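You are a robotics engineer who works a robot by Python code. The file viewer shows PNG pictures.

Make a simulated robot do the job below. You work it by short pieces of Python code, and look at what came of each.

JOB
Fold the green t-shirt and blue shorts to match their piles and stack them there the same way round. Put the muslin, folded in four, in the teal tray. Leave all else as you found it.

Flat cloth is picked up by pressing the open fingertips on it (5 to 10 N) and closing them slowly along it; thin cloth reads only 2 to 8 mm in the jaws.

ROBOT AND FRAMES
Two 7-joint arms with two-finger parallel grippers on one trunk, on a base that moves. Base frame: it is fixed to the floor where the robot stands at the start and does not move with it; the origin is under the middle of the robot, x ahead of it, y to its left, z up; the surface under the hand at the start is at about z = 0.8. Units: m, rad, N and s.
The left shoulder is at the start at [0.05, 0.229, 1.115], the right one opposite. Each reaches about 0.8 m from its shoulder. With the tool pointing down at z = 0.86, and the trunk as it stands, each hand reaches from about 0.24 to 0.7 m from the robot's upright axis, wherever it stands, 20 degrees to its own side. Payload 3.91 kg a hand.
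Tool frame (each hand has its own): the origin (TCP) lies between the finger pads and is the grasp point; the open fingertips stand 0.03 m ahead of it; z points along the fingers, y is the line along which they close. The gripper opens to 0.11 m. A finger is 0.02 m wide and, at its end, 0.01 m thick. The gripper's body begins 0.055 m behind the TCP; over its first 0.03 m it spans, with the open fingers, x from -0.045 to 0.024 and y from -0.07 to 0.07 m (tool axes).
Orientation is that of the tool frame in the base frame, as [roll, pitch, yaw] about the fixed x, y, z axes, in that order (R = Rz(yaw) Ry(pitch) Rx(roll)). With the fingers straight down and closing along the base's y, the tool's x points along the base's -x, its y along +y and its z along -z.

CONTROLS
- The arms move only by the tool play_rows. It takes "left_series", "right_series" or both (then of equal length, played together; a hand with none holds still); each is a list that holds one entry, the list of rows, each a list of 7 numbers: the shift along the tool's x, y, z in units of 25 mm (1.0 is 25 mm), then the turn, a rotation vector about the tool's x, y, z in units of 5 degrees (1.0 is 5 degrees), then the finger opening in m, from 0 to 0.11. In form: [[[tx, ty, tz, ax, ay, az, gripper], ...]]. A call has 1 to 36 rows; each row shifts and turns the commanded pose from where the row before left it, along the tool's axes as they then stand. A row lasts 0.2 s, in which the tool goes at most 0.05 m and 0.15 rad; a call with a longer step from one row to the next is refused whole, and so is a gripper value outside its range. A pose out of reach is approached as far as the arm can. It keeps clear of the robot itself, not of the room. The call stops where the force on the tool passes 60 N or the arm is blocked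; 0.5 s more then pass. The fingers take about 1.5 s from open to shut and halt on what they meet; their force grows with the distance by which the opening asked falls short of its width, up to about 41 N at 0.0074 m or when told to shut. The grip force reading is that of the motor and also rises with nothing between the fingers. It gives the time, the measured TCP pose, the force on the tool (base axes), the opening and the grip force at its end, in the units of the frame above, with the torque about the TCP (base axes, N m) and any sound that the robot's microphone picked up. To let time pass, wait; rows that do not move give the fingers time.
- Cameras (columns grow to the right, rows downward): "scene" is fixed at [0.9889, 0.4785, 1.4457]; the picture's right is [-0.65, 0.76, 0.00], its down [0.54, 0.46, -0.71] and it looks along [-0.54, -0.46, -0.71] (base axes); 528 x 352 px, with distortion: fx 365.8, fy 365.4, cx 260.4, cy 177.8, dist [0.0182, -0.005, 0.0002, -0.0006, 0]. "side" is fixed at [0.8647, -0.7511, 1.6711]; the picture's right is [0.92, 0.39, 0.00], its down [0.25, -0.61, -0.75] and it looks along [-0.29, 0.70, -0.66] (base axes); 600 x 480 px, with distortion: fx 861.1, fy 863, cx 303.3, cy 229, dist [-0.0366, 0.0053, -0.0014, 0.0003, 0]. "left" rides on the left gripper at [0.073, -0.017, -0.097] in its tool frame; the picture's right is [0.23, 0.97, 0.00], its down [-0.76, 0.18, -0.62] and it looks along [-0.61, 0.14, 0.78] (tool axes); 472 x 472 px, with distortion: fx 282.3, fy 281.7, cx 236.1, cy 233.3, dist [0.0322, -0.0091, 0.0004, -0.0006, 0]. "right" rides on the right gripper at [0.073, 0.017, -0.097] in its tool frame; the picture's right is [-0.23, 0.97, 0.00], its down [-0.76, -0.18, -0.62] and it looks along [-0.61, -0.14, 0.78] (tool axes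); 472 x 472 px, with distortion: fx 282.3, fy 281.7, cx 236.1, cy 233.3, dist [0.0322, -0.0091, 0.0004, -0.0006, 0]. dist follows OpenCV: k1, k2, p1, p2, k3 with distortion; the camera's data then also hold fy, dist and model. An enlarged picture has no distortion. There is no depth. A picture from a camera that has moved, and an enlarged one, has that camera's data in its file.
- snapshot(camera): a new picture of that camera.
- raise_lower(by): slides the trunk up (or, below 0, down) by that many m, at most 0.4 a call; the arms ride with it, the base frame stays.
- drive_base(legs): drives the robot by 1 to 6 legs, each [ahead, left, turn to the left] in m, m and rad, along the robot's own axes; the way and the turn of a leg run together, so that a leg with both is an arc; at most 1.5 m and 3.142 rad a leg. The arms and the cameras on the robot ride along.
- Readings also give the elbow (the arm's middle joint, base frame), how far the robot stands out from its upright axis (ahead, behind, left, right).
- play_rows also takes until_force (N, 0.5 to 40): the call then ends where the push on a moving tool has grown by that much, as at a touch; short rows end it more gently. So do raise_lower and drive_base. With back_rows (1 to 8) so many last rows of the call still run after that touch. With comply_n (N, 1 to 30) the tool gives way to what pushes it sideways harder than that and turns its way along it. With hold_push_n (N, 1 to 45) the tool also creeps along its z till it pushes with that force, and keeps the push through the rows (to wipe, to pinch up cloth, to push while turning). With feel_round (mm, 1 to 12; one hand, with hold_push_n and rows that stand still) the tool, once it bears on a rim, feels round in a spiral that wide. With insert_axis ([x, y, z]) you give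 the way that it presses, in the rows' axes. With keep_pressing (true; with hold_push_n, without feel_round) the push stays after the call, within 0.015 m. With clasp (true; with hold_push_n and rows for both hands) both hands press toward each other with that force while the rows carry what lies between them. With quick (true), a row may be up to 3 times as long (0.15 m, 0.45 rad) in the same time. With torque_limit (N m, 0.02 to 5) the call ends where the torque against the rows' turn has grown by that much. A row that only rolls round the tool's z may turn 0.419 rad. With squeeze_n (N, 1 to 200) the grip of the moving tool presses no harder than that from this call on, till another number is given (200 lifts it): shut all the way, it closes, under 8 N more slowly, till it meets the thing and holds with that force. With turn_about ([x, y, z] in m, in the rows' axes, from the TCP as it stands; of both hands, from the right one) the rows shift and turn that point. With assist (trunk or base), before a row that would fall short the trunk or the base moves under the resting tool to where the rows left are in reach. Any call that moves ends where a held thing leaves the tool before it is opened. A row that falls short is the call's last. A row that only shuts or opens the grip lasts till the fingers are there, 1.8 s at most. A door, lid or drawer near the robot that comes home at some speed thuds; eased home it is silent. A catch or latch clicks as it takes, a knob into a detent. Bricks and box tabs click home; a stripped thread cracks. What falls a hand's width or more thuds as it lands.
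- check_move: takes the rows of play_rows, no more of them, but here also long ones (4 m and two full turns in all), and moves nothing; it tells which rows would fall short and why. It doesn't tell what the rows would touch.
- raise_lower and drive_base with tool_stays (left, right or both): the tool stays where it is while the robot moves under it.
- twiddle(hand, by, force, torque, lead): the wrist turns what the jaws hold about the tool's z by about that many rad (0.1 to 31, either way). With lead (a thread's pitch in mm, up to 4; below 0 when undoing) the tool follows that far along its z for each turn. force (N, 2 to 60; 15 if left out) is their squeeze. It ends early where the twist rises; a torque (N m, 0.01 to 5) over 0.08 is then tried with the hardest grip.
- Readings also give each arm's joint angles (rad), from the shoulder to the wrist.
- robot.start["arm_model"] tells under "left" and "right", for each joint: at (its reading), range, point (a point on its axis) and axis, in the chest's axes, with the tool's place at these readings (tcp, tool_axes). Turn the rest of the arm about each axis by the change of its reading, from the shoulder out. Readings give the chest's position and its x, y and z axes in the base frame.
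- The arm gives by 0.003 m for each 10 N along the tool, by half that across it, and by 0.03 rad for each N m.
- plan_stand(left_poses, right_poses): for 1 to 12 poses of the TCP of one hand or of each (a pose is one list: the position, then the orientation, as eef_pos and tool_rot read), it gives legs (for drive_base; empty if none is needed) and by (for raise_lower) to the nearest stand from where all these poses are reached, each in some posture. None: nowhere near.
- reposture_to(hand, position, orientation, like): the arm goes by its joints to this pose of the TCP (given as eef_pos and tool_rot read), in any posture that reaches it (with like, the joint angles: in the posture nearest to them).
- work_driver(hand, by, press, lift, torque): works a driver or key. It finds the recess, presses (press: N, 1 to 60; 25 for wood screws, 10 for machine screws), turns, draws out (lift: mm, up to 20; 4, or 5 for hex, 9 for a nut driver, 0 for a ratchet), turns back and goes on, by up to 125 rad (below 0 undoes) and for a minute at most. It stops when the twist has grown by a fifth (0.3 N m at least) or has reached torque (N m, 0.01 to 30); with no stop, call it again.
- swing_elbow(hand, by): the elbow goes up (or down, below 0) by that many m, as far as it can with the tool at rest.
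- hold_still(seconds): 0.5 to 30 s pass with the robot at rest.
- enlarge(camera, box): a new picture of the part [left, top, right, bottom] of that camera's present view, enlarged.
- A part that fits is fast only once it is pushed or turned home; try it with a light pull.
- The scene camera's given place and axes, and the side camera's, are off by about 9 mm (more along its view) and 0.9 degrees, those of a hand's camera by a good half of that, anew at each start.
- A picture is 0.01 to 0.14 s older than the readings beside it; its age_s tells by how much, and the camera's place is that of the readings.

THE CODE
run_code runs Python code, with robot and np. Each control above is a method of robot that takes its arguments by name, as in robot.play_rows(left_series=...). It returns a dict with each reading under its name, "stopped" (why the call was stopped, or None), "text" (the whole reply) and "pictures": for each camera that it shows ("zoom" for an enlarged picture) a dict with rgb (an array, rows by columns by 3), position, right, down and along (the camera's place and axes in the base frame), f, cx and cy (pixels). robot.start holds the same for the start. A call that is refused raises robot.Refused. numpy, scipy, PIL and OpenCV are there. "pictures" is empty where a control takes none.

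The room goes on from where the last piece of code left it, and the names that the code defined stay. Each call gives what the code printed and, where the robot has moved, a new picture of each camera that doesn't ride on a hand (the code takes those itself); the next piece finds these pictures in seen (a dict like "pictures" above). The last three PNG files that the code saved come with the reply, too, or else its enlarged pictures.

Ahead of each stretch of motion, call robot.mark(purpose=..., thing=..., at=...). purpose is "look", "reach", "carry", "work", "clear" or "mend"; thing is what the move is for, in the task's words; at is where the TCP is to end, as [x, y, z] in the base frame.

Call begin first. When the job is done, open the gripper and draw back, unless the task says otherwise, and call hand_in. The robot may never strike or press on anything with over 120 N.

Request:
begin()

```text
The code runs in /workdir/runs/start0.
time: 0.0
left_eef_pos: [0.4339, 0.2432, 1.0148]
left_tool_rot: [-3.138, 0.005, 3.136]
left_force: [0.0, 0.0, 0.0]
left_ft_torque: [0.0, 0.0, 0.0]
left_width: 0.1099
left_grip_force: 0.2
left_joint angles: [1.84, 0.953, -1.62, 1.874, 1.768, -1.681, 0.923]
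left_elbow: [0.239, 0.4698, 1.1661]
right_eef_pos: [0.4051, -0.0946, 1.0512]
right_tool_rot: [3.14, -0.005, 3.141]
right_force: [0.0, 0.0, 0.0]
right_ft_torque: [0.0, 0.0, 0.0]
right_width: 0.1099
right_grip_force: 0.1
right_joint angles: [1.871, 0.56, -1.524, 1.843, -1.262, 1.698, -1.833]
right_elbow: [0.311, -0.377, 1.1969]
trunk travel left (down, up): [-0.335, 0.168]
robot x, y, heading: [-0.0007, 0.0005, -0.002]
stands out: [0.48, 0.3, 0.53, 0.44]
chest position: [0.0, -0.0001, 1.1155]
chest axes: [[1.0, 0.0, 0.0], [0.0, 1.0, 0.0], [0.0, 0.0, 1.0]]
at 0 s; pictures: scene, side
```

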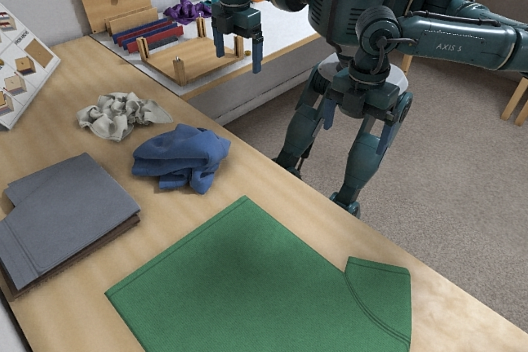

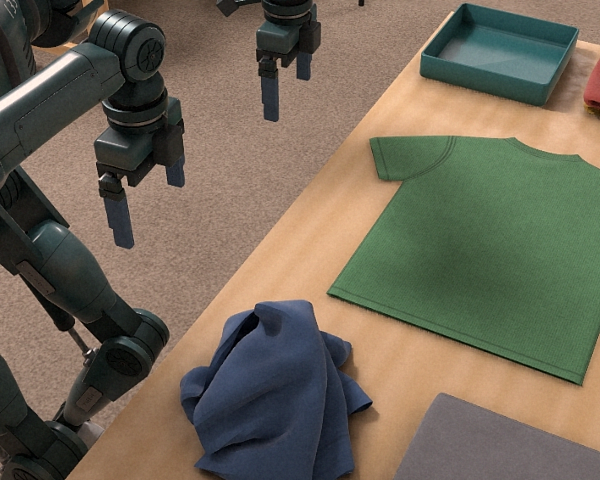

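```python
import os, json
from PIL import Image
print(robot.start.keys())
for k,v in robot.start.items():
    if k not in ('pictures','text'): print(k, v)
P={}
for c in ['scene','side','left','right']:
    r=robot.snapshot(camera=c)
    p=r['pictures'][c]
    P[c]=p
    print(c,{k:v for k,v in p.items() if k!='rgb'})
    Image.fromarray(p['rgb']).resize((p['rgb'].shape[1]*2,p['rgb'].shape[0]*2),Image.LANCZOS).save(f'{c}0.png')
print(os.getcwd())
```

```text
dict_keys(['stopped', 'text', 'time', 'left_eef_pos', 'left_tool_rot', 'left_force', 'left_ft_torque', 'left_width', 'left_grip_force', 'left_joint angles', 'left_elbow', 'right_eef_pos', 'right_tool_rot', 'right_force', 'right_ft_torque', 'right_width', 'right_grip_force', 'right_joint angles', 'right_elbow', 'trunk travel left (down, up)', 'robot x, y, heading', 'stands out', 'chest position', 'chest axes', 'pictures', 'arm_model'])
stopped None
time 0.0
left_eef_pos [0.4339, 0.2432, 1.0148]
left_tool_rot [-3.138, 0.005, 3.136]
left_force [0.0, 0.0, 0.0]
left_ft_torque [0.0, 0.0, 0.0]
left_width 0.1099
left_grip_force 0.2
left_joint angles [1.84, 0.953, -1.62, 1.874, 1.768, -1.681, 0.923]
left_elbow [0.239, 0.4698, 1.1661]
right_eef_pos [0.4051, -0.0946, 1.0512]
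right_tool_rot [3.14, -0.005, 3.141]
right_force [0.0, 0.0, 0.0]
right_ft_torque [0.0, 0.0, 0.0]
right_width 0.1099
right_grip_force 0.1
right_joint angles [1.871, 0.56, -1.524, 1.843, -1.262, 1.698, -1.833]
right_elbow [0.311, -0.377, 1.1969]
trunk travel left (down, up) [-0.335, 0.168]
robot x, y, heading [-0.0007, 0.0005, -0.002]
stands out [0.48, 0.3, 0.53, 0.44]
chest position [0.0, -0.0001, 1.1155]
chest axes [[1.0, 0.0, 0.0], [0.0, 1.0, 0.0], [0.0, 0.0, 1.0]]
arm_model {'left': {'at': [1.83888, 0.9533, -1.61967, 1.87396, 1.76837, -1.68093, 0.92276], 'range': [[-1.15192, 2.96706], [-0.40143, 2.56563], [-2.56563, 2.56563], [0.03491, 2.51327], [-2.86234, 2.86234], [-2.00713, 2.00713], [-3.00197, 3.00197]], 'point': [[0.05, 0.1646, 0.0], [0.05, 0.229, 0.0], [0.1019, 0.3048, 0.0143], [0.239, 0.4702, 0.0509], [0.3116, 0.406, 0.0659], [0.433, 0.2437, 0.0894], [0.4333, 0.2436, 0.0344]], 'axis': [[0.0, -1.0, 0.0], [-0.265, 0.0, 0.9643], [-0.5583, -0.8154, -0.1534], [0.2262, 0.0283, -0.9737], [-0.5952, 0.7953, -0.1152], [-0.8005, -0.5994, -0.0017], [-0.0045, 0.0032, 1.0]], 'slides': [False, False, False, False, False, False, False], 'tcp': [0.4339, 0.2431, -0.1006], 'tool_axes': [[-1.0, 0.0053, -0.0045], [0.0054, 1.0, -0.0031], [0.0045, -0.0032, -1.0]]}, 'right': {'at': [1.87047, 0.56008, -1.52297, 1.84254, -1.26205, 1.69838, -1.83207], 'range': [[-1.15192, 2.96706], [-0.40143, 2.56563], [-2.56563, 2.56563], [0.03491, 2.51327], [-2.86234, 2.86234], [-2.00713, 2.00713], [-3.00197, 3.00197]], 'point': [[0.05, -0.1646, 0.0], [0.05, -0.229, 0.0], [0.1253, -0.2784, 0.0233], [0.3108, -0.3768, 0.0816], [0.3537, -0.2905, 0.0998], [0.4063, -0.0951, 0.1258], [0.406, -0.095, 0.0708]], 'axis': [[0.0, -1.0, 0.0], [0.2953, 0.0, -0.9554], [0.8094, -0.5313, 0.2502], [-0.3192, -0.0405, 0.9468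], [0.2576, 0.9578, 0.1278], [-0.9659, 0.2589, 0.0063], [-0.006, 0.0022, -1.0]], 'slides': [False, False, False, False, False, False, False], 'tcp': [0.4052, -0.0947, -0.0642], 'tool_axes': [[-1.0, 0.0006, 0.006], [0.0006, 1.0, 0.0022], [-0.006, 0.0022, -1.0]]}}
scene {'position': array([0.9889, 0.4785, 1.4457]), 'right': array([-0.6504,  0.7596,  0.    ]), 'down': array([ 0.5385,  0.4611, -0.7053]), 'along': array([-0.5357, -0.4587, -0.7089]), 'f': 365.8, 'cx': 260.4, 'cy': 177.8, 'fy': 365.4, 'dist': array([ 0.0182, -0.005 ,  0.0002, -0.0006,  0.    ]), 'model': 'radial', 'age_s': 0.053}
side {'position': array([ 0.8647, -0.7511,  1.6711]), 'right': array([0.9226, 0.3858, 0.    ]), 'down': array([ 0.2533, -0.6057, -0.7543]), 'along': array([-0.291 ,  0.6959, -0.6565]), 'f': 861.1, 'cx': 303.3, 'cy': 229.0, 'fy': 863.0, 'dist': array([-0.0366,  0.0053, -0.0014,  0.0003,  0.    ]), 'model': 'radial', 'age_s': 0.052}
left {'position': array([0.3611, 0.2269, 1.1121]), 'right': array([-0.2217,  0.9751, -0.0044]), 'down': array([0.7598, 0.1756, 0.6259]), 'along': array([ 0.6111,  0.1355, -0.7798]), 'f': 282.3, 'cx': 236.1, 'cy': 233.3, 'fy': 281.7, 'dist': array([ 0.0322, -0.0091,  0.0004, -0.0006,  0.    ]), 'model': 'radial', 'age_s': 0.04}
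right {'position': array([ 0.3331, -0.0775,  1.1486]), 'right': array([2.280e-01, 9.737e-01, 4.000e-04]), 'down': array([ 0.7653, -0.1794,  0.6182]), 'along': array([ 0.6019, -0.1406, -0.7861]), 'f': 282.3, 'cx': 236.1, 'cy': 233.3, 'fy': 281.7, 'dist': array([ 0.0322, -0.0091,  0.0004, -0.0006,  0.    ]), 'model': 'radial', 'age_s': 0.045}
/workdir/runs/start0
at 0 s; pictures: side0.png, left0.png, right0.png
```

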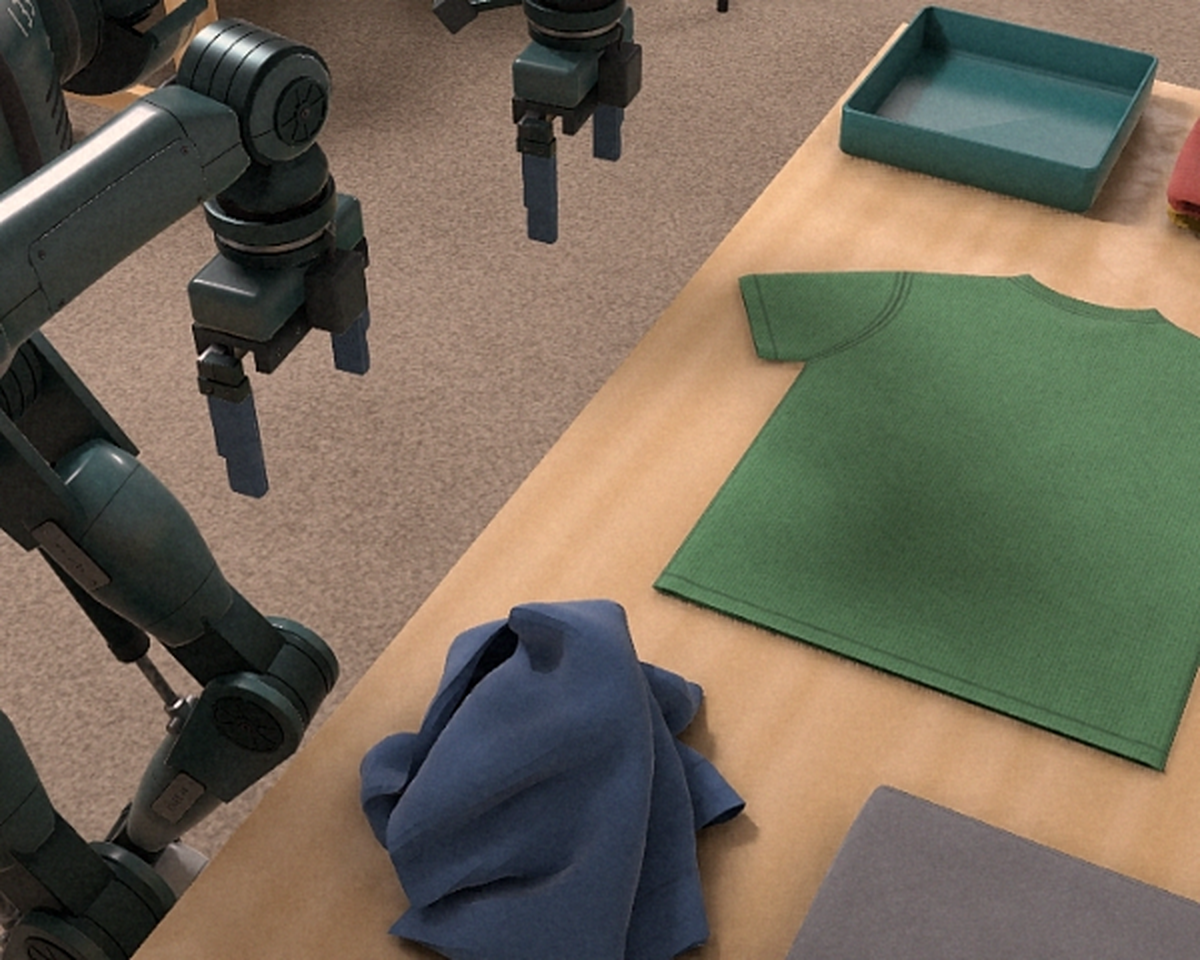

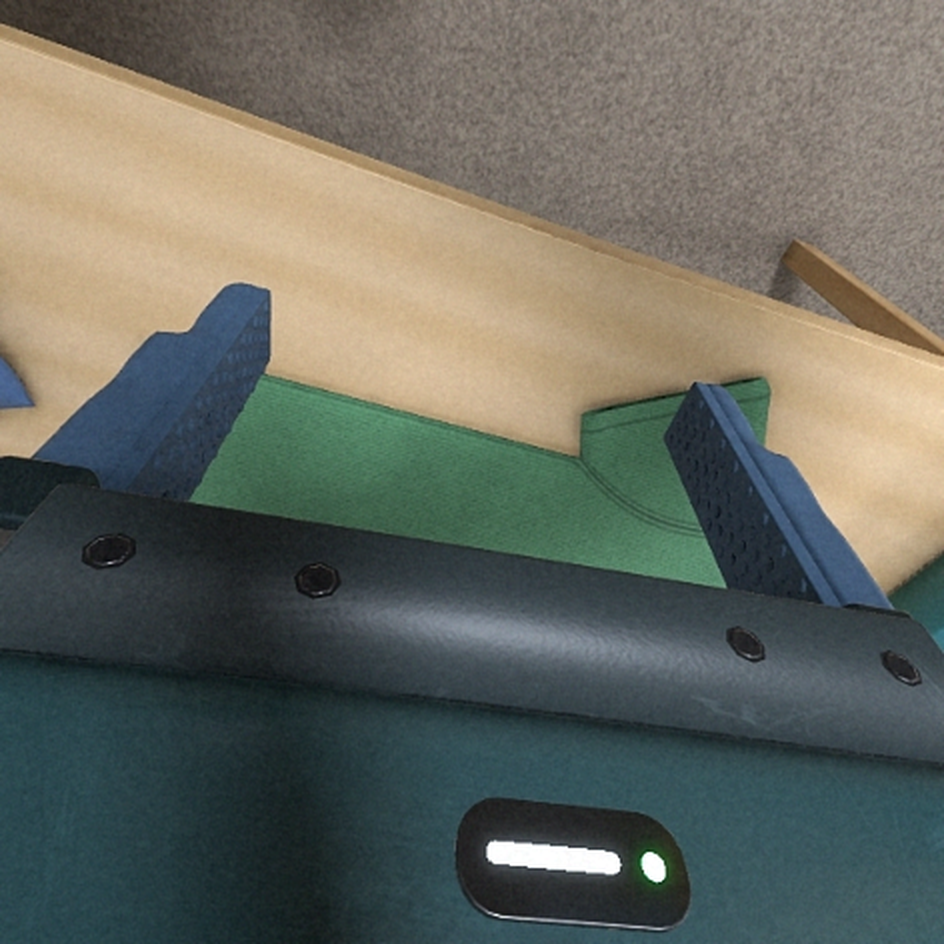

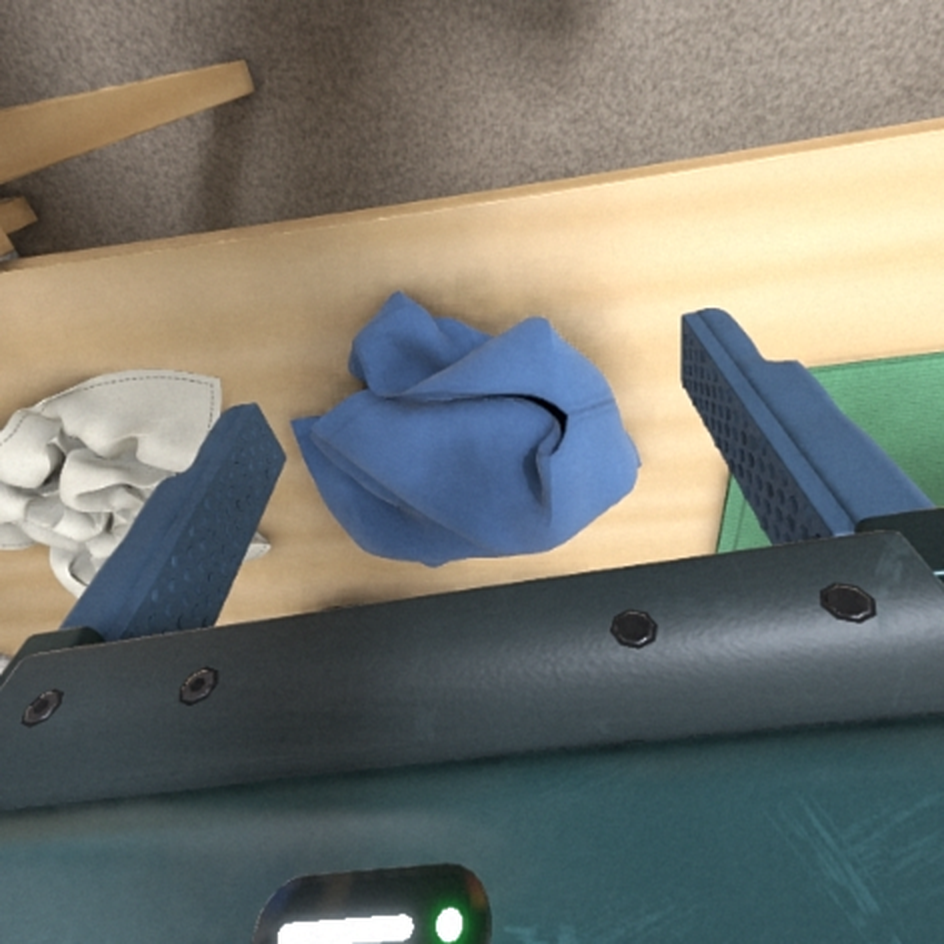

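```python
lib = r'''
import numpy as np, cv2
from PIL import Image, ImageDraw
from scipy.spatial.transform import Rotation as Rot
def K_(p): 
    return np.array([[p['f'],0,p['cx']],[0,p.get('fy',p['f']),p['cy']],[0,0,1.]])
def D_(p): 
    d=p.get('dist',None)
    return np.zeros(5) if d is None else np.array(d,float)
def Rc(p): return np.array([p['right'],p['down'],p['along']],float)
def ray(p,uv):
    uv=np.array(uv,float).reshape(-1,1,2)
    n=cv2.undistortPoints(uv,K_(p),D_(p)).reshape(-1,2)
    d=np.c_[n,np.ones(len(n))]@Rc(p)
    return d/np.linalg.norm(d,axis=1,keepdims=True)
def onz(p,uv,z=0.8):
    d=ray(p,uv); o=np.array(p['position'])
    t=(z-o[2])/d[:,2]
    return (o+d*t[:,None]).squeeze()
def proj(p,X):
    X=np.array(X,float).reshape(-1,3)
    c=(X-np.array(p['position']))@Rc(p).T
    z=np.maximum(c[:,2],1e-6)
    x=c[:,0]/z;y=c[:,1]/z
    k1,k2,p1,p2,k3=D_(p); r2=np.minimum(x*x+y*y,4)
    f=1+k1*r2+k2*r2*r2+k3*r2**3
    xd=x*f+2*p1*x*y+p2*(r2+2*x*x); yd=y*f+p1*(r2+2*y*y)+2*p2*x*y
    K=K_(p)
    uv=np.c_[xd*K[0,0]+K[0,2],yd*K[1,1]+K[1,2]]
    uv[c[:,2]<=0.001]=-1e4
    return uv
def tri(obs):
    A=np.zeros((3,3));b=np.zeros(3)
    for p,uv in obs:
        d=ray(p,uv)[0];M=np.eye(3)-np.outer(d,d);A+=M;b+=M@np.array(p['position'])
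    X=np.linalg.solve(A,b)
    return X,[float(np.linalg.norm(proj(p,X)[0]-uv)) for p,uv in obs]
def ortho(p,xr=(0.2,1.1),yr=(-0.8,1.1),z=0.8,s=700,grid=0.1,name=None):
    # picture: up = +x, left = +y
    H=int((xr[1]-xr[0])*s);W=int((yr[1]-yr[0])*s)
    xs=xr[1]-(np.arange(H)+.5)/s; ys=yr[1]-(np.arange(W)+.5)/s
    X,Y=np.meshgrid(xs,ys,indexing='ij')
    uv=proj(p,np.c_[X.ravel(),Y.ravel(),np.full(X.size,z)]).astype(np.float32)
    im=cv2.remap(np.ascontiguousarray(p['rgb']),uv[:,0].reshape(H,W),uv[:,1].reshape(H,W),cv2.INTER_CUBIC)
    I=Image.fromarray(im)
    if grid:
        d=ImageDraw.Draw(I,'RGBA')
        for x in np.arange(np.ceil(xr[0]/grid-1e-6)*grid,xr[1]+1e-6,grid):
            r=(xr[1]-x)*s; d.line([(0,r),(W,r)],fill=(255,255,255,70)); d.text((2,r+1),f'{x:.2f}',fill=(255,0,0,255))
        for y in np.arange(np.ceil(yr[0]/grid-1e-6)*grid,yr[1]+1e-6,grid):
            c=(yr[1]-y)*s; d.line([(c,0),(c,H)],fill=(255,255,255,70)); d.text((c+2,2),f'{y:.2f}',fill=(255,0,0,255))
    if name: I.save(name)
    return I
def big(p,name,k=2):
    Image.fromarray(p['rgb']).resize((int(p['rgb'].shape[1]*k),int(p['rgb'].shape[0]*k)),Image.LANCZOS).save(name)
'''
open('lib.py','w').write(lib)
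exec(lib)
ortho(P['scene'],name='o1.png');ortho(P['side'],name='o2.png');big(P['scene'],'scene0.png',2.5)
```

```text
at 0 s; pictures: o1.png, o2.png, scene0.png
```

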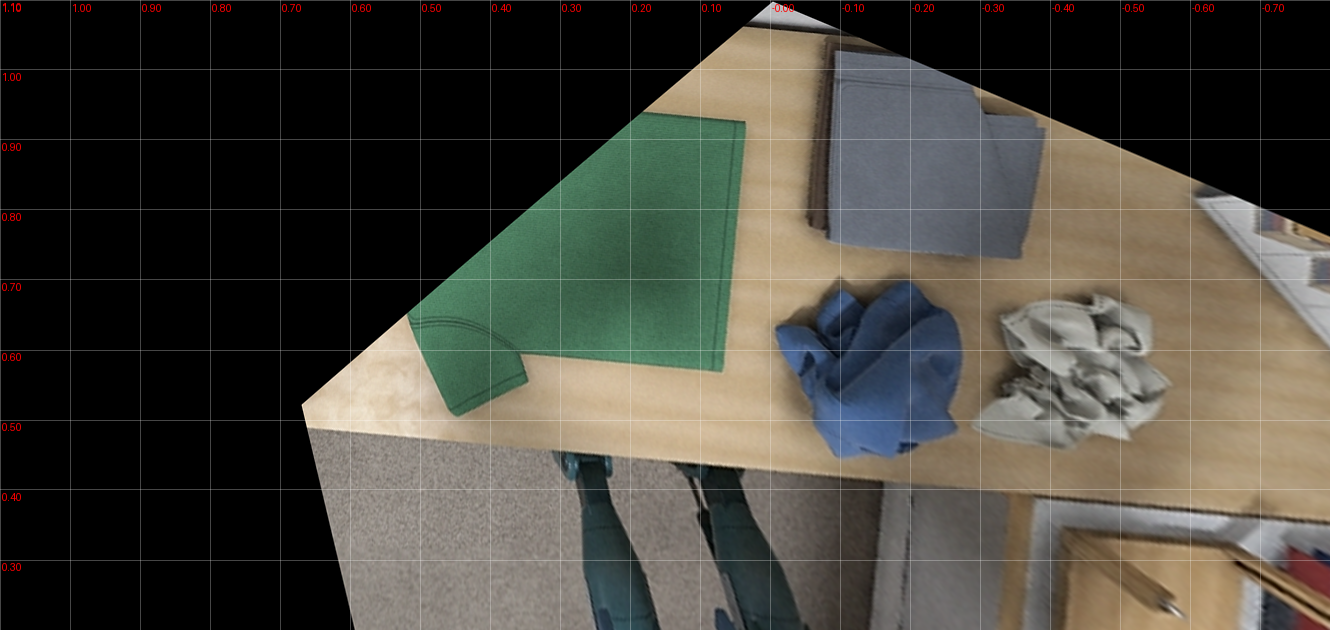

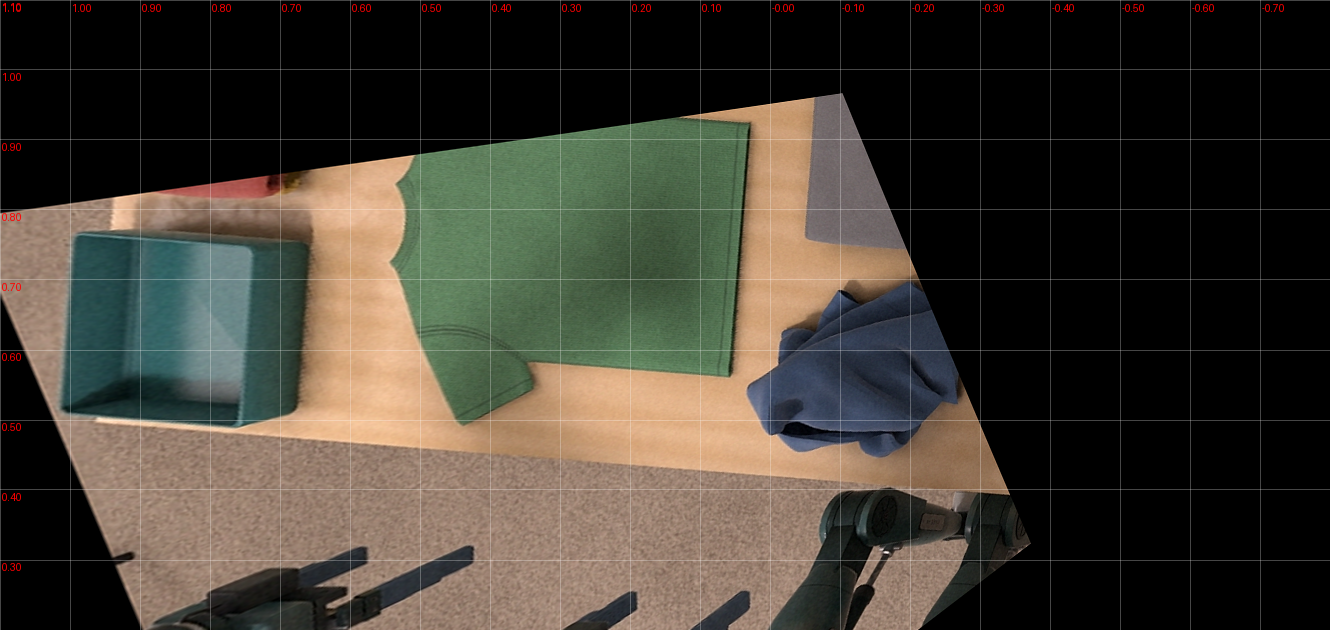

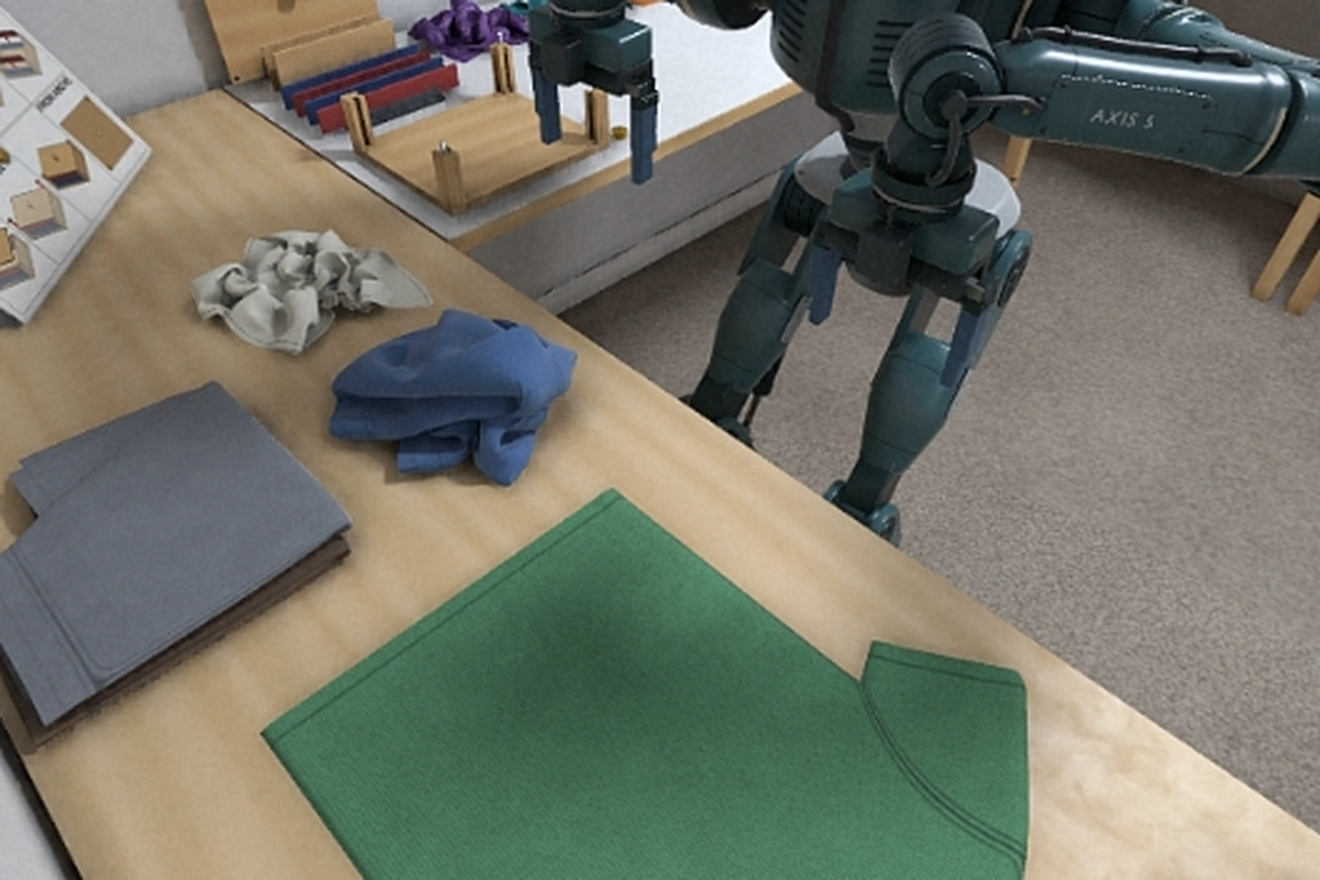

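```python
Z={}
for nm,c,b in [('gp','scene',[0,140,160,310]),('bs','scene',[110,100,250,210]),('rp','side',[520,40,600,130])]:
    r=robot.enlarge(camera=c,box=b); p=r['pictures']['zoom']; Z[nm]=p
    print(p['rgb'].shape,{k:v for k,v in p.items() if k!='rgb'})
    big(p,f'z_{nm}.png',1.6)
```

```text
(354, 528, 3) {'position': array([0.9889, 0.4785, 1.4457]), 'right': array([-0.6504,  0.7596,  0.    ]), 'down': array([ 0.5385,  0.4611, -0.7053]), 'along': array([-0.5357, -0.4587, -0.7089]), 'f': 763.8, 'cx': 557.5, 'cy': 78.8, 'age_s': 0.053}
(354, 528, 3) {'position': array([0.9889, 0.4785, 1.4457]), 'right': array([-0.6504,  0.7596,  0.    ]), 'down': array([ 0.5385,  0.4611, -0.7053]), 'along': array([-0.5357, -0.4587, -0.7089]), 'f': 1176.8, 'cx': 521.8, 'cy': 250.3, 'age_s': 0.053}
(479, 600, 3) {'position': array([ 0.8647, -0.7511,  1.6711]), 'right': array([0.9226, 0.3858, 0.    ]), 'down': array([ 0.2533, -0.6057, -0.7543]), 'along': array([-0.291 ,  0.6959, -0.6565]), 'f': 4558.8, 'cx': -1064.2, 'cy': 1002.3, 'age_s': 0.052}
at 0 s; pictures: z_gp.png, z_bs.png, z_rp.png
```

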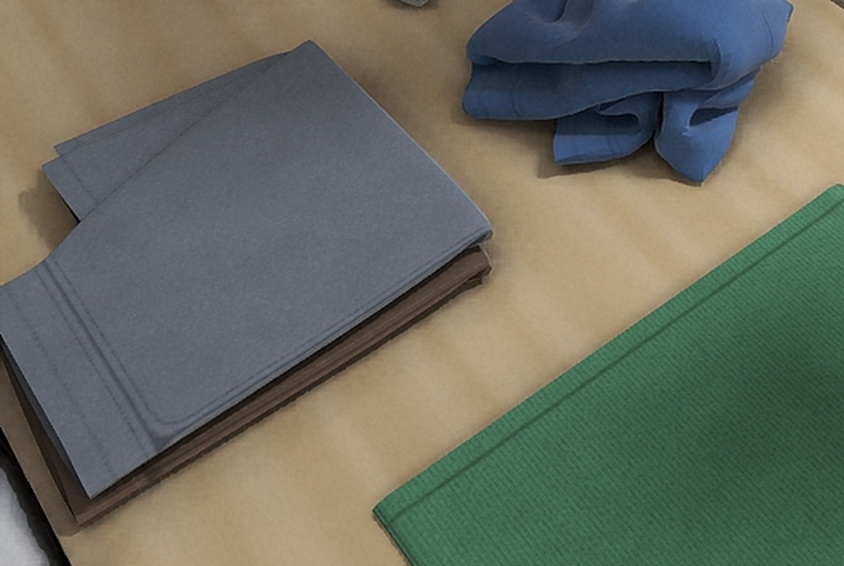

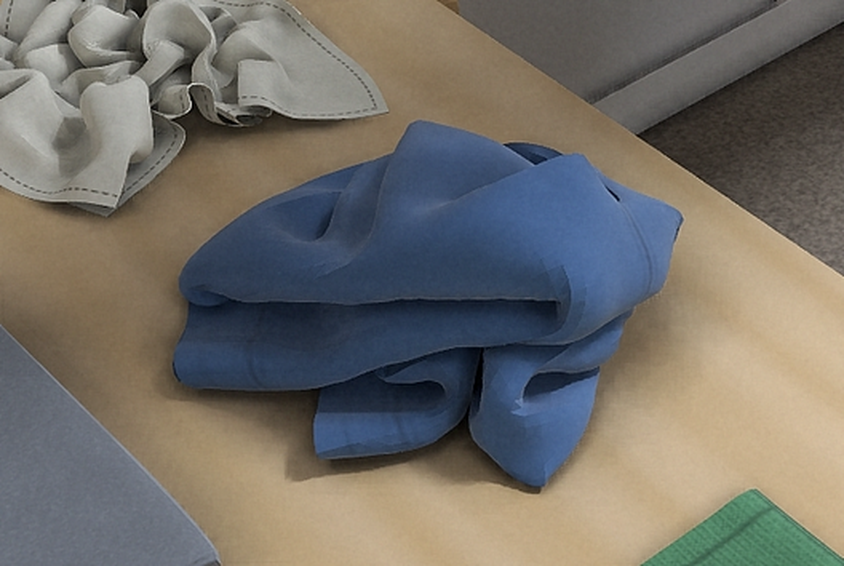

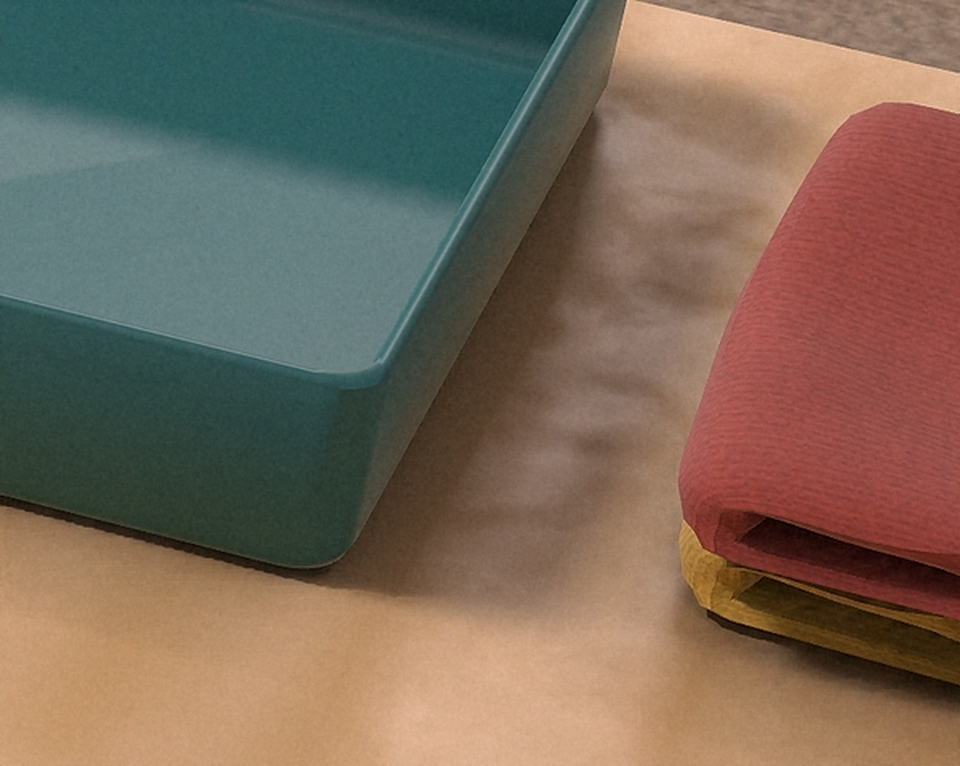

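```python
pts={'hem_near':dict(scene=(613/2.5,488/2.5),side=(654/2,585/2)),
'hem_far':dict(scene=(261/2.5,733/2.5),side=(1165/2,769/2)),
'slv_top':dict(scene=(1026/2.5,678/2.5),side=(739/2,277/2),left=(766/2,377/2)),
'slv_bot':dict(scene=(873/2.5,641/2.5),side=(759/2,357/2),left=(583/2,412/2)),
'pit':dict(scene=(861/2.5,680/2.5),side=(805/2,362/2),left=(580/2,459/2)),
'grey_c':dict(scene=(352/2.5,522/2.5),side=(880/2,786/2))}
for k,v in pts.items():
    X,e=tri([(P[c],np.array(uv)-0.25) for c,uv in v.items()])
    print(k,X.round(4),np.round(e,1),{c:onz(P[c],np.array(uv)-0.25,0.803).round(3)[:2] for c,uv in v.items()})
for x in [0.7,0.8,0.9,1.0,1.05]:
  for pitch in [0,-0.5,-0.8]:
    R=Rot.from_euler('y',pitch)*Rot.from_euler('xyz',[np.pi,0,np.pi])
    o=list(R.as_euler('xyz'))
    r=robot.plan_stand(left_poses=[[x,0.45,0.83]+o],right_poses=[[x,0.08,0.83]+o])
    print(x,pitch,r['text'])
```

```text
hem_near [0.5613 0.0651 0.7922] [0.8 1.3] {'scene': array([0.571, 0.072]), 'side': array([0.563, 0.056])}
hem_far [0.9256 0.0339 0.7965] [0. 0.] {'scene': array([0.926, 0.038]), 'side': array([0.925, 0.028])}
slv_top [0.4946 0.4521 0.7899] [2.2 3.7 4. ] {'scene': array([0.508, 0.456]), 'side': array([0.493, 0.436]), 'left': array([0.493, 0.441])}
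slv_bot [0.5469 0.3441 0.7936] [1.6 2.3 0.8] {'scene': array([0.557, 0.347]), 'side': array([0.546, 0.335]), 'left': array([0.542, 0.34 ])}
pit [0.5845 0.3552 0.7928] [1.6 2.6 1.3] {'scene': array([0.594, 0.358]), 'side': array([0.583, 0.343]), 'left': array([0.58 , 0.351])}
grey_c [ 0.7621 -0.0671  0.8186] [0.1 0.1] {'scene': array([ 0.756, -0.081]), 'side': array([ 0.76 , -0.055])}
0.7 0 legs: [[0.225, 0.15, 0.0]]
by: 0.0
0.7 -0.5 legs: [[0.15, 0.075, 0.0]]
by: 0.0
0.7 -0.8 legs: [[0.15, 0.075, 0.0]]
by: 0.0
0.8 0 legs: [[0.3, 0.15, 0.0]]
by: 0.0
0.8 -0.5 legs: [[0.225, 0.15, 0.0]]
by: 0.0
0.8 -0.8 legs: [[0.225, 0.075, 0.0]]
by: 0.0
0.9 0 legs: [[0.3, 0.225, 0.0]]
by: -0.1
0.9 -0.5 legs: [[0.3, 0.225, 0.0]]
by: 0.0
0.9 -0.8 legs: [[0.3, 0.15, 0.0]]
by: 0.0
1.0 0 legs: None
by: None
1.0 -0.5 legs: [[0.3, 0.225, 0.0]]
by: -0.1
1.0 -0.8 legs: [[0.3, 0.225, 0.0]]
by: -0.1
1.05 0 legs: None
by: None
1.05 -0.5 legs: None
by: None
1.05 -0.8 legs: [[0.3, 0.225, 0.0]]
by: -0.1
at 0 s; pictures: scene, side
```

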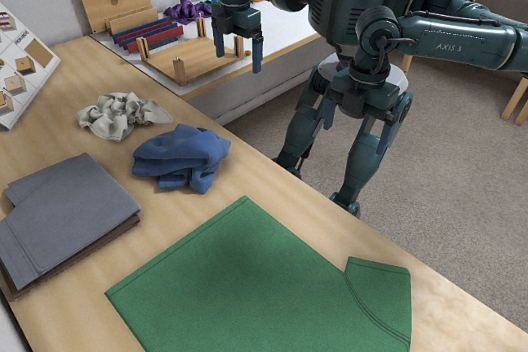

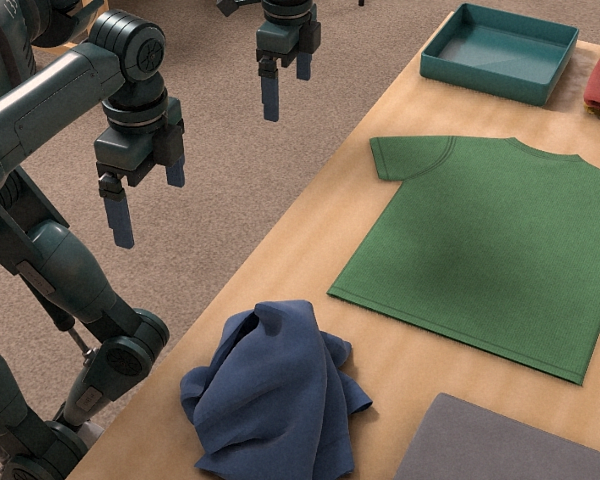

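```python
for c,b in [('scene',[260,0,440,230]),('side',[0,100,260,480])]:
    r=robot.enlarge(camera=c,box=b); p=r['pictures']['zoom']
    I=Image.fromarray(p['rgb']).resize((p['rgb'].shape[1]*2,p['rgb'].shape[0]*2),Image.LANCZOS); d=ImageDraw.Draw(I)
    for z in np.arange(0,1.2,0.1):
        for x,col in [(0,'red'),(0.1,'yellow'),(0.2,'cyan')]:
            uv=proj(p,[[x,-0.1,z],[x,0.1,z]])*2
            d.line([tuple(uv[0]),tuple(uv[1])],fill=col); d.text(tuple(uv[1]),f'{z:.1f}',fill=col)
    I.save(f'rb_{c}.png')
print(robot.plan_stand(left_poses=[[0.95,0.75,0.88,np.pi,0,np.pi]])['text'])
print(robot.plan_stand(left_poses=[[0.95,0.45,0.82,np.pi,0,np.pi]])['text'])
print(robot.plan_stand(left_poses=[[0.98,0.45,0.82,np.pi,0,np.pi]])['text'])
print(robot.plan_stand(right_poses=[[0.95,-0.2,0.86,np.pi,0,np.pi]])['text'])
print(robot.plan_stand(right_poses=[[0.6,-0.45,0.83,np.pi,0,np.pi]])['text'])
```

```text
legs: [[0.3, 0.675, 0.0], [0.0, 0.0, -0.524]]
by: 0.0
legs: [[0.225, 0.3, 0.0], [0.0, 0.0, -1.047]]
by: -0.1
legs: [[0.3, 0.375, 0.0], [0.0, 0.0, -1.571]]
by: -0.2
legs: [[0.225, -0.075, 0.0], [0.0, 0.0, 1.047]]
by: -0.2
legs: [[0.15, 0.0, 0.0]]
by: 0.0
at 0 s; pictures: scene, side, rb_scene.png, rb_side.png
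```

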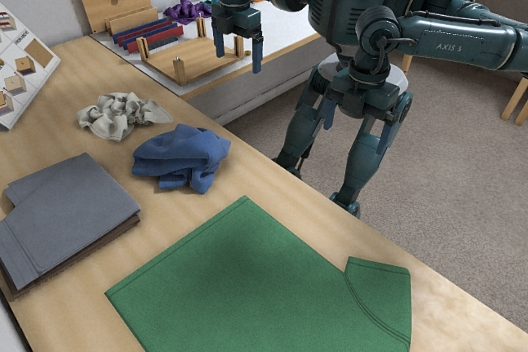

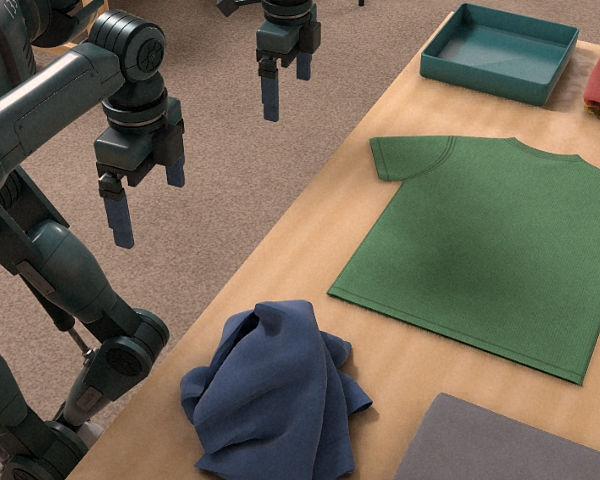

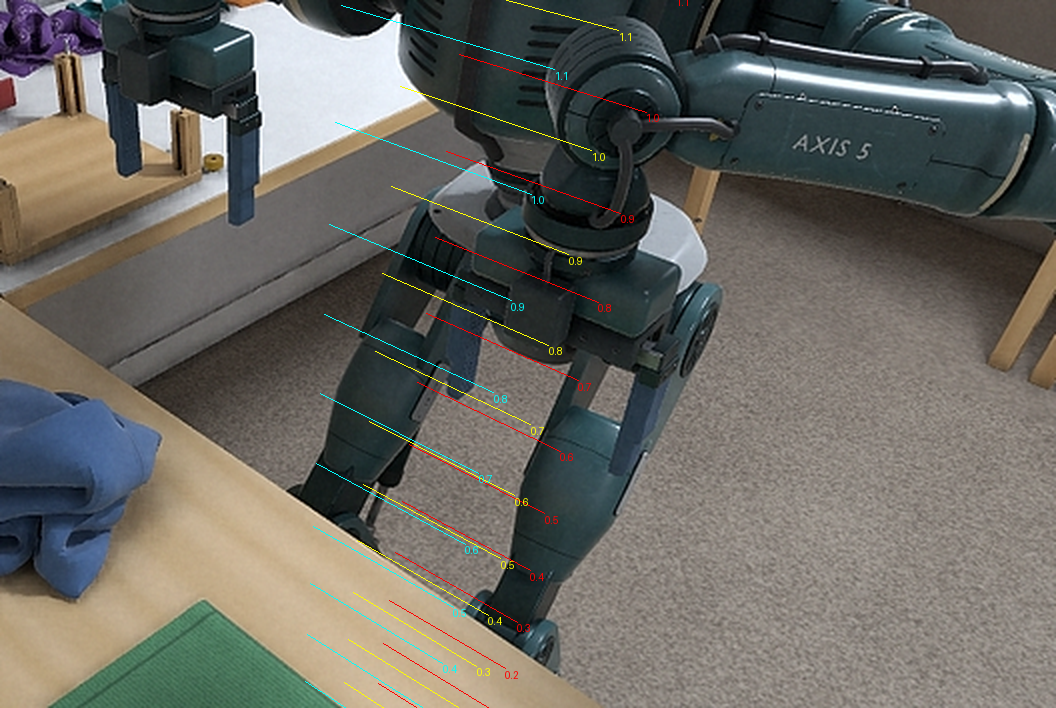

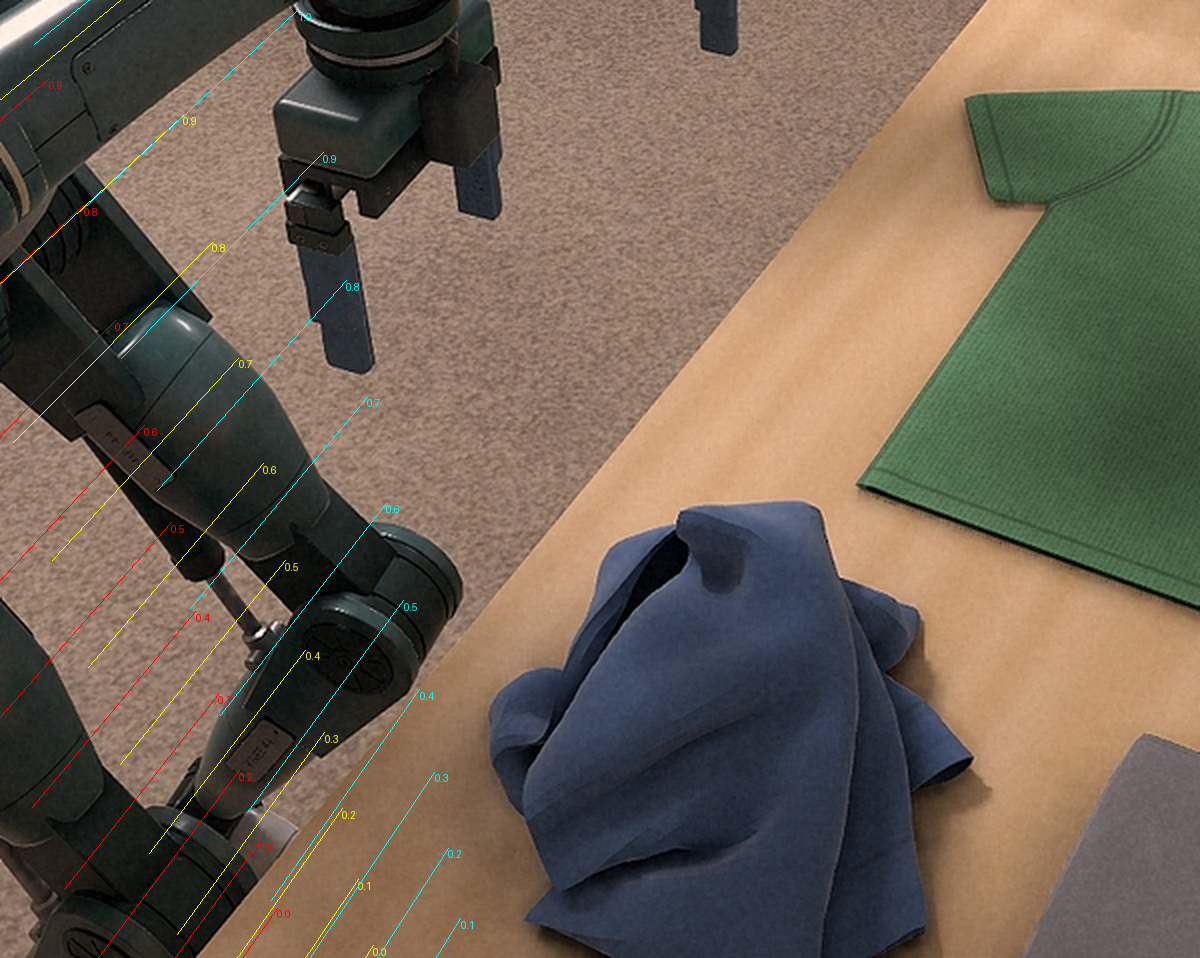

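```python
lib2 = r'''
from scipy.optimize import least_squares
from scipy.spatial.transform import Slerp
from scipy.interpolate import PchipInterpolator, CubicSpline
AM=robot.start['arm_model']
DOWN=Rot.from_euler('xyz',[np.pi,0,np.pi])
def ori(yaw=0,lean=0,lean_dir=None):
    """fingers down, turned by yaw (deg) about z; then fingers leaned by lean (deg) so that they point toward heading lean_dir (deg)"""
    R=Rot.from_euler('z',yaw,degrees=True)*DOWN
    if lean:
        a=np.radians(yaw if lean_dir is None else lean_dir)
        ax=np.array([np.sin(a),-np.cos(a),0])
        R=Rot.from_rotvec(ax*np.radians(lean))*R
    return R
def fk(h,q,full=False):
    m=AM[h];R=np.eye(3);t=np.zeros(3);pts=[]
    for i in range(7):
        p=np.array(m['point'][i]);a=np.array(m['axis'][i]);a=a/np.linalg.norm(a)
        pts.append(R@p+t)
        Ri=Rot.from_rotvec(a*(q[i]-m['at'][i])).as_matrix()
        t=R@(p-Ri@p)+t;R=R@Ri
    T=np.array(m['tool_axes']).T
    if full: return R@np.array(m['tcp'])+t,R@T,np.array(pts)
    return R@np.array(m['tcp'])+t,R@T
def ik(h,pos,R,stand,q0=None,w=0.002):
    x,y,th,zc=stand
    Rb=Rot.from_euler('z',th).as_matrix()
    pl=Rb.T@(np.array(pos)-[x,y,zc]);Rl=Rb.T@R.as_matrix()
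    rg=np.array(AM[h]['range']);lo=rg[:,0]+0.04;hi=rg[:,1]-0.04;lo[3]=0.2
    q0=np.array(AM[h]['at'] if q0 is None else q0);q0=np.clip(q0,lo+1e-3,hi-1e-3)
    def f(q):
        p,M=fk(h,q)
        return np.r_[p-pl,0.2*Rot.from_matrix(M@Rl.T).as_rotvec(),w*(q-q0)]
    s=least_squares(f,q0,bounds=(lo,hi),xtol=1e-5,ftol=1e-6)
    e=f(s.x)
    return s.x,np.linalg.norm(e[:3]),np.linalg.norm(e[3:6])/0.2
S={}
def upd(r):
    for k,v in r.items():
        if k not in('pictures',): S[k]=v
    return r
def pose(h): return np.array(S[h+'_eef_pos']),Rot.from_euler('xyz',S[h+'_tool_rot'])
def stand(): return list(S['robot x, y, heading'])+[S['chest position'][2]]
def brief(r=None):
    r=r or S
    print('t',r.get('time'),'stopped',r.get('stopped'),'stand',np.round(stand(),3))
    for h in('left','right'):
        p,R=pose(h);M=R.as_matrix()
        print(' ',h,p.round(4),'z',M[:,2].round(2),'y',M[:,1].round(2),'w',S[h+'_width'],'gf',S[h+'_grip_force'],'F',S[h+'_force'],'q',np.round(S[h+'_joint angles'],2))
def drive_to(x,y,th,**kw):
    x0,y0,t0=S['robot x, y, heading'];d=th-t0
    v=Rot.from_euler('z',-(t0+d/2)).apply([x-x0,y-y0,0])[:2]
    if abs(d)>1e-4: v=v*(d/2)/np.sin(d/2)
    return upd(robot.drive_base(legs=[[float(v[0]),float(v[1]),float(d)]],**kw))
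def snap(c):
    return robot.snapshot(camera=c)['pictures'][c]
def zoom(c,b):
    return robot.enlarge(camera=c,box=[int(x) for x in b])['pictures']['zoom']
def rows_of(h,seq,start=None):
    """seq: list of (pos,R,grip)"""
    p,R=start or pose(h);rows=[]
    for p1,R1,g in seq:
        d=R.inv().apply(np.array(p1)-p)/0.025
        a=np.degrees((R.inv()*R1).as_rotvec())/5
        rows.append([float(v) for v in np.r_[d,a,g]]);p,R=np.array(p1),R1
    return rows
def path(h,wps,n=None,v=0.035,w=0.11,g0=None,ease=True,start=None,ts=None):
    """smooth path through waypoints (pos,R,grip) from the present pose; returns n poses"""
    p,R=start or pose(h)
    g0=min(S[h+'_width'],0.11) if g0 is None else g0
    Ps=np.array([p]+[np.array(x[0],float) for x in wps]);Rs=Rot.concatenate([R]+[x[1] for x in wps]);G=np.array([g0]+[x[2] for x in wps])
    seg=[max(np.linalg.norm(Ps[i+1]-Ps[i])/v,(Rs[i].inv()*Rs[i+1]).magnitude()/w,0.3) for i in range(len(wps))]
    T=np.r_[0,np.cumsum(seg)] if ts is None else np.r_[0,ts]
    if n is None: n=int(np.ceil(T[-1]*(1.2 if ease else 1)))+(1 if ease else 0)
    u=np.arange(1,n+1)/n
    if ease: u=0.6*u+0.4*(3*u*u-2*u**3)
    t=np.clip(u*T[-1],0,T[-1])
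    pp=PchipInterpolator(T,Ps)(t);rr=Slerp(T,Rs)(t);gg=np.interp(t,T,G)
    return [(pp[i],rr[i],float(np.clip(gg[i],0,0.11))) for i in range(n)]
def both(L,Rr,**kw):
    n=kw.pop('n',None);gl=kw.pop('gl',None);gr=kw.pop('gr',None)
    if n is None: n=max(len(path('left',L,**kw)),len(path('right',Rr,**kw)))
    return path('left',L,n=n,g0=gl,**kw),path('right',Rr,n=n,g0=gr,**kw)
def args_(L,Rr):
    a={}
    if L is not None: a['left_series']=[rows_of('left',L)]
    if Rr is not None: a['right_series']=[rows_of('right',Rr)]
    return a
def chk(L=None,Rr=None):
    r=robot.check_move(**args_(L,Rr));print('check:',r['text']);return r
def play(L=None,Rr=None,show=True,**kw):
    r=upd(robot.play_rows(**args_(L,Rr),**kw))
    if show: brief()
    return r
'''
open('lib2.py','w').write(lib2); exec(lib2)
upd(robot.start)
robot.mark(purpose='reach',thing='green t-shirt',at=[0.74,0.46,1.015])
r=drive_to(0.285,0.25,-0.078)
print(r['text'])
for c in ['left','right']:
    P[c]=snap(c); big(P[c],c+'.png')
```

```text
time: 3.0
left_eef_pos: [0.7366, 0.4586, 1.015]
left_tool_rot: [-3.138, 0.005, 3.058]
left_force: [0.0, -0.1, -0.1]
left_ft_torque: [0.01, 0.01, 0.01]
left_width: 0.1099
left_grip_force: 0.0
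left_joint angles: [1.84, 0.953, -1.62, 1.874, 1.768, -1.681, 0.923]
left_elbow: [0.56, 0.7011, 1.1661]
right_eef_pos: [0.6815, 0.1242, 1.0514]
right_tool_rot: [3.14, -0.005, 3.063]
right_force: [-0.1, 0.2, 0.2]
right_ft_torque: [-0.04, 0.0, 0.0]
right_width: 0.1099
right_grip_force: 0.1
right_joint angles: [1.871, 0.56, -1.524, 1.843, -1.262, 1.698, -1.833]
right_elbow: [0.5658, -0.1488, 1.197]
trunk travel left (down, up): [-0.335, 0.168]
robot x, y, heading: [0.2819, 0.2469, -0.075]
stands out: [0.48, 0.3, 0.53, 0.44]
chest position: [0.2848, 0.2503, 1.1155]
chest axes: [[0.9969, -0.0784, 0.0004], [0.0784, 0.9969, 0.0003], [-0.0004, -0.0003, 1.0]]
at 3 s; pictures: scene, side, left.png, right.png
```

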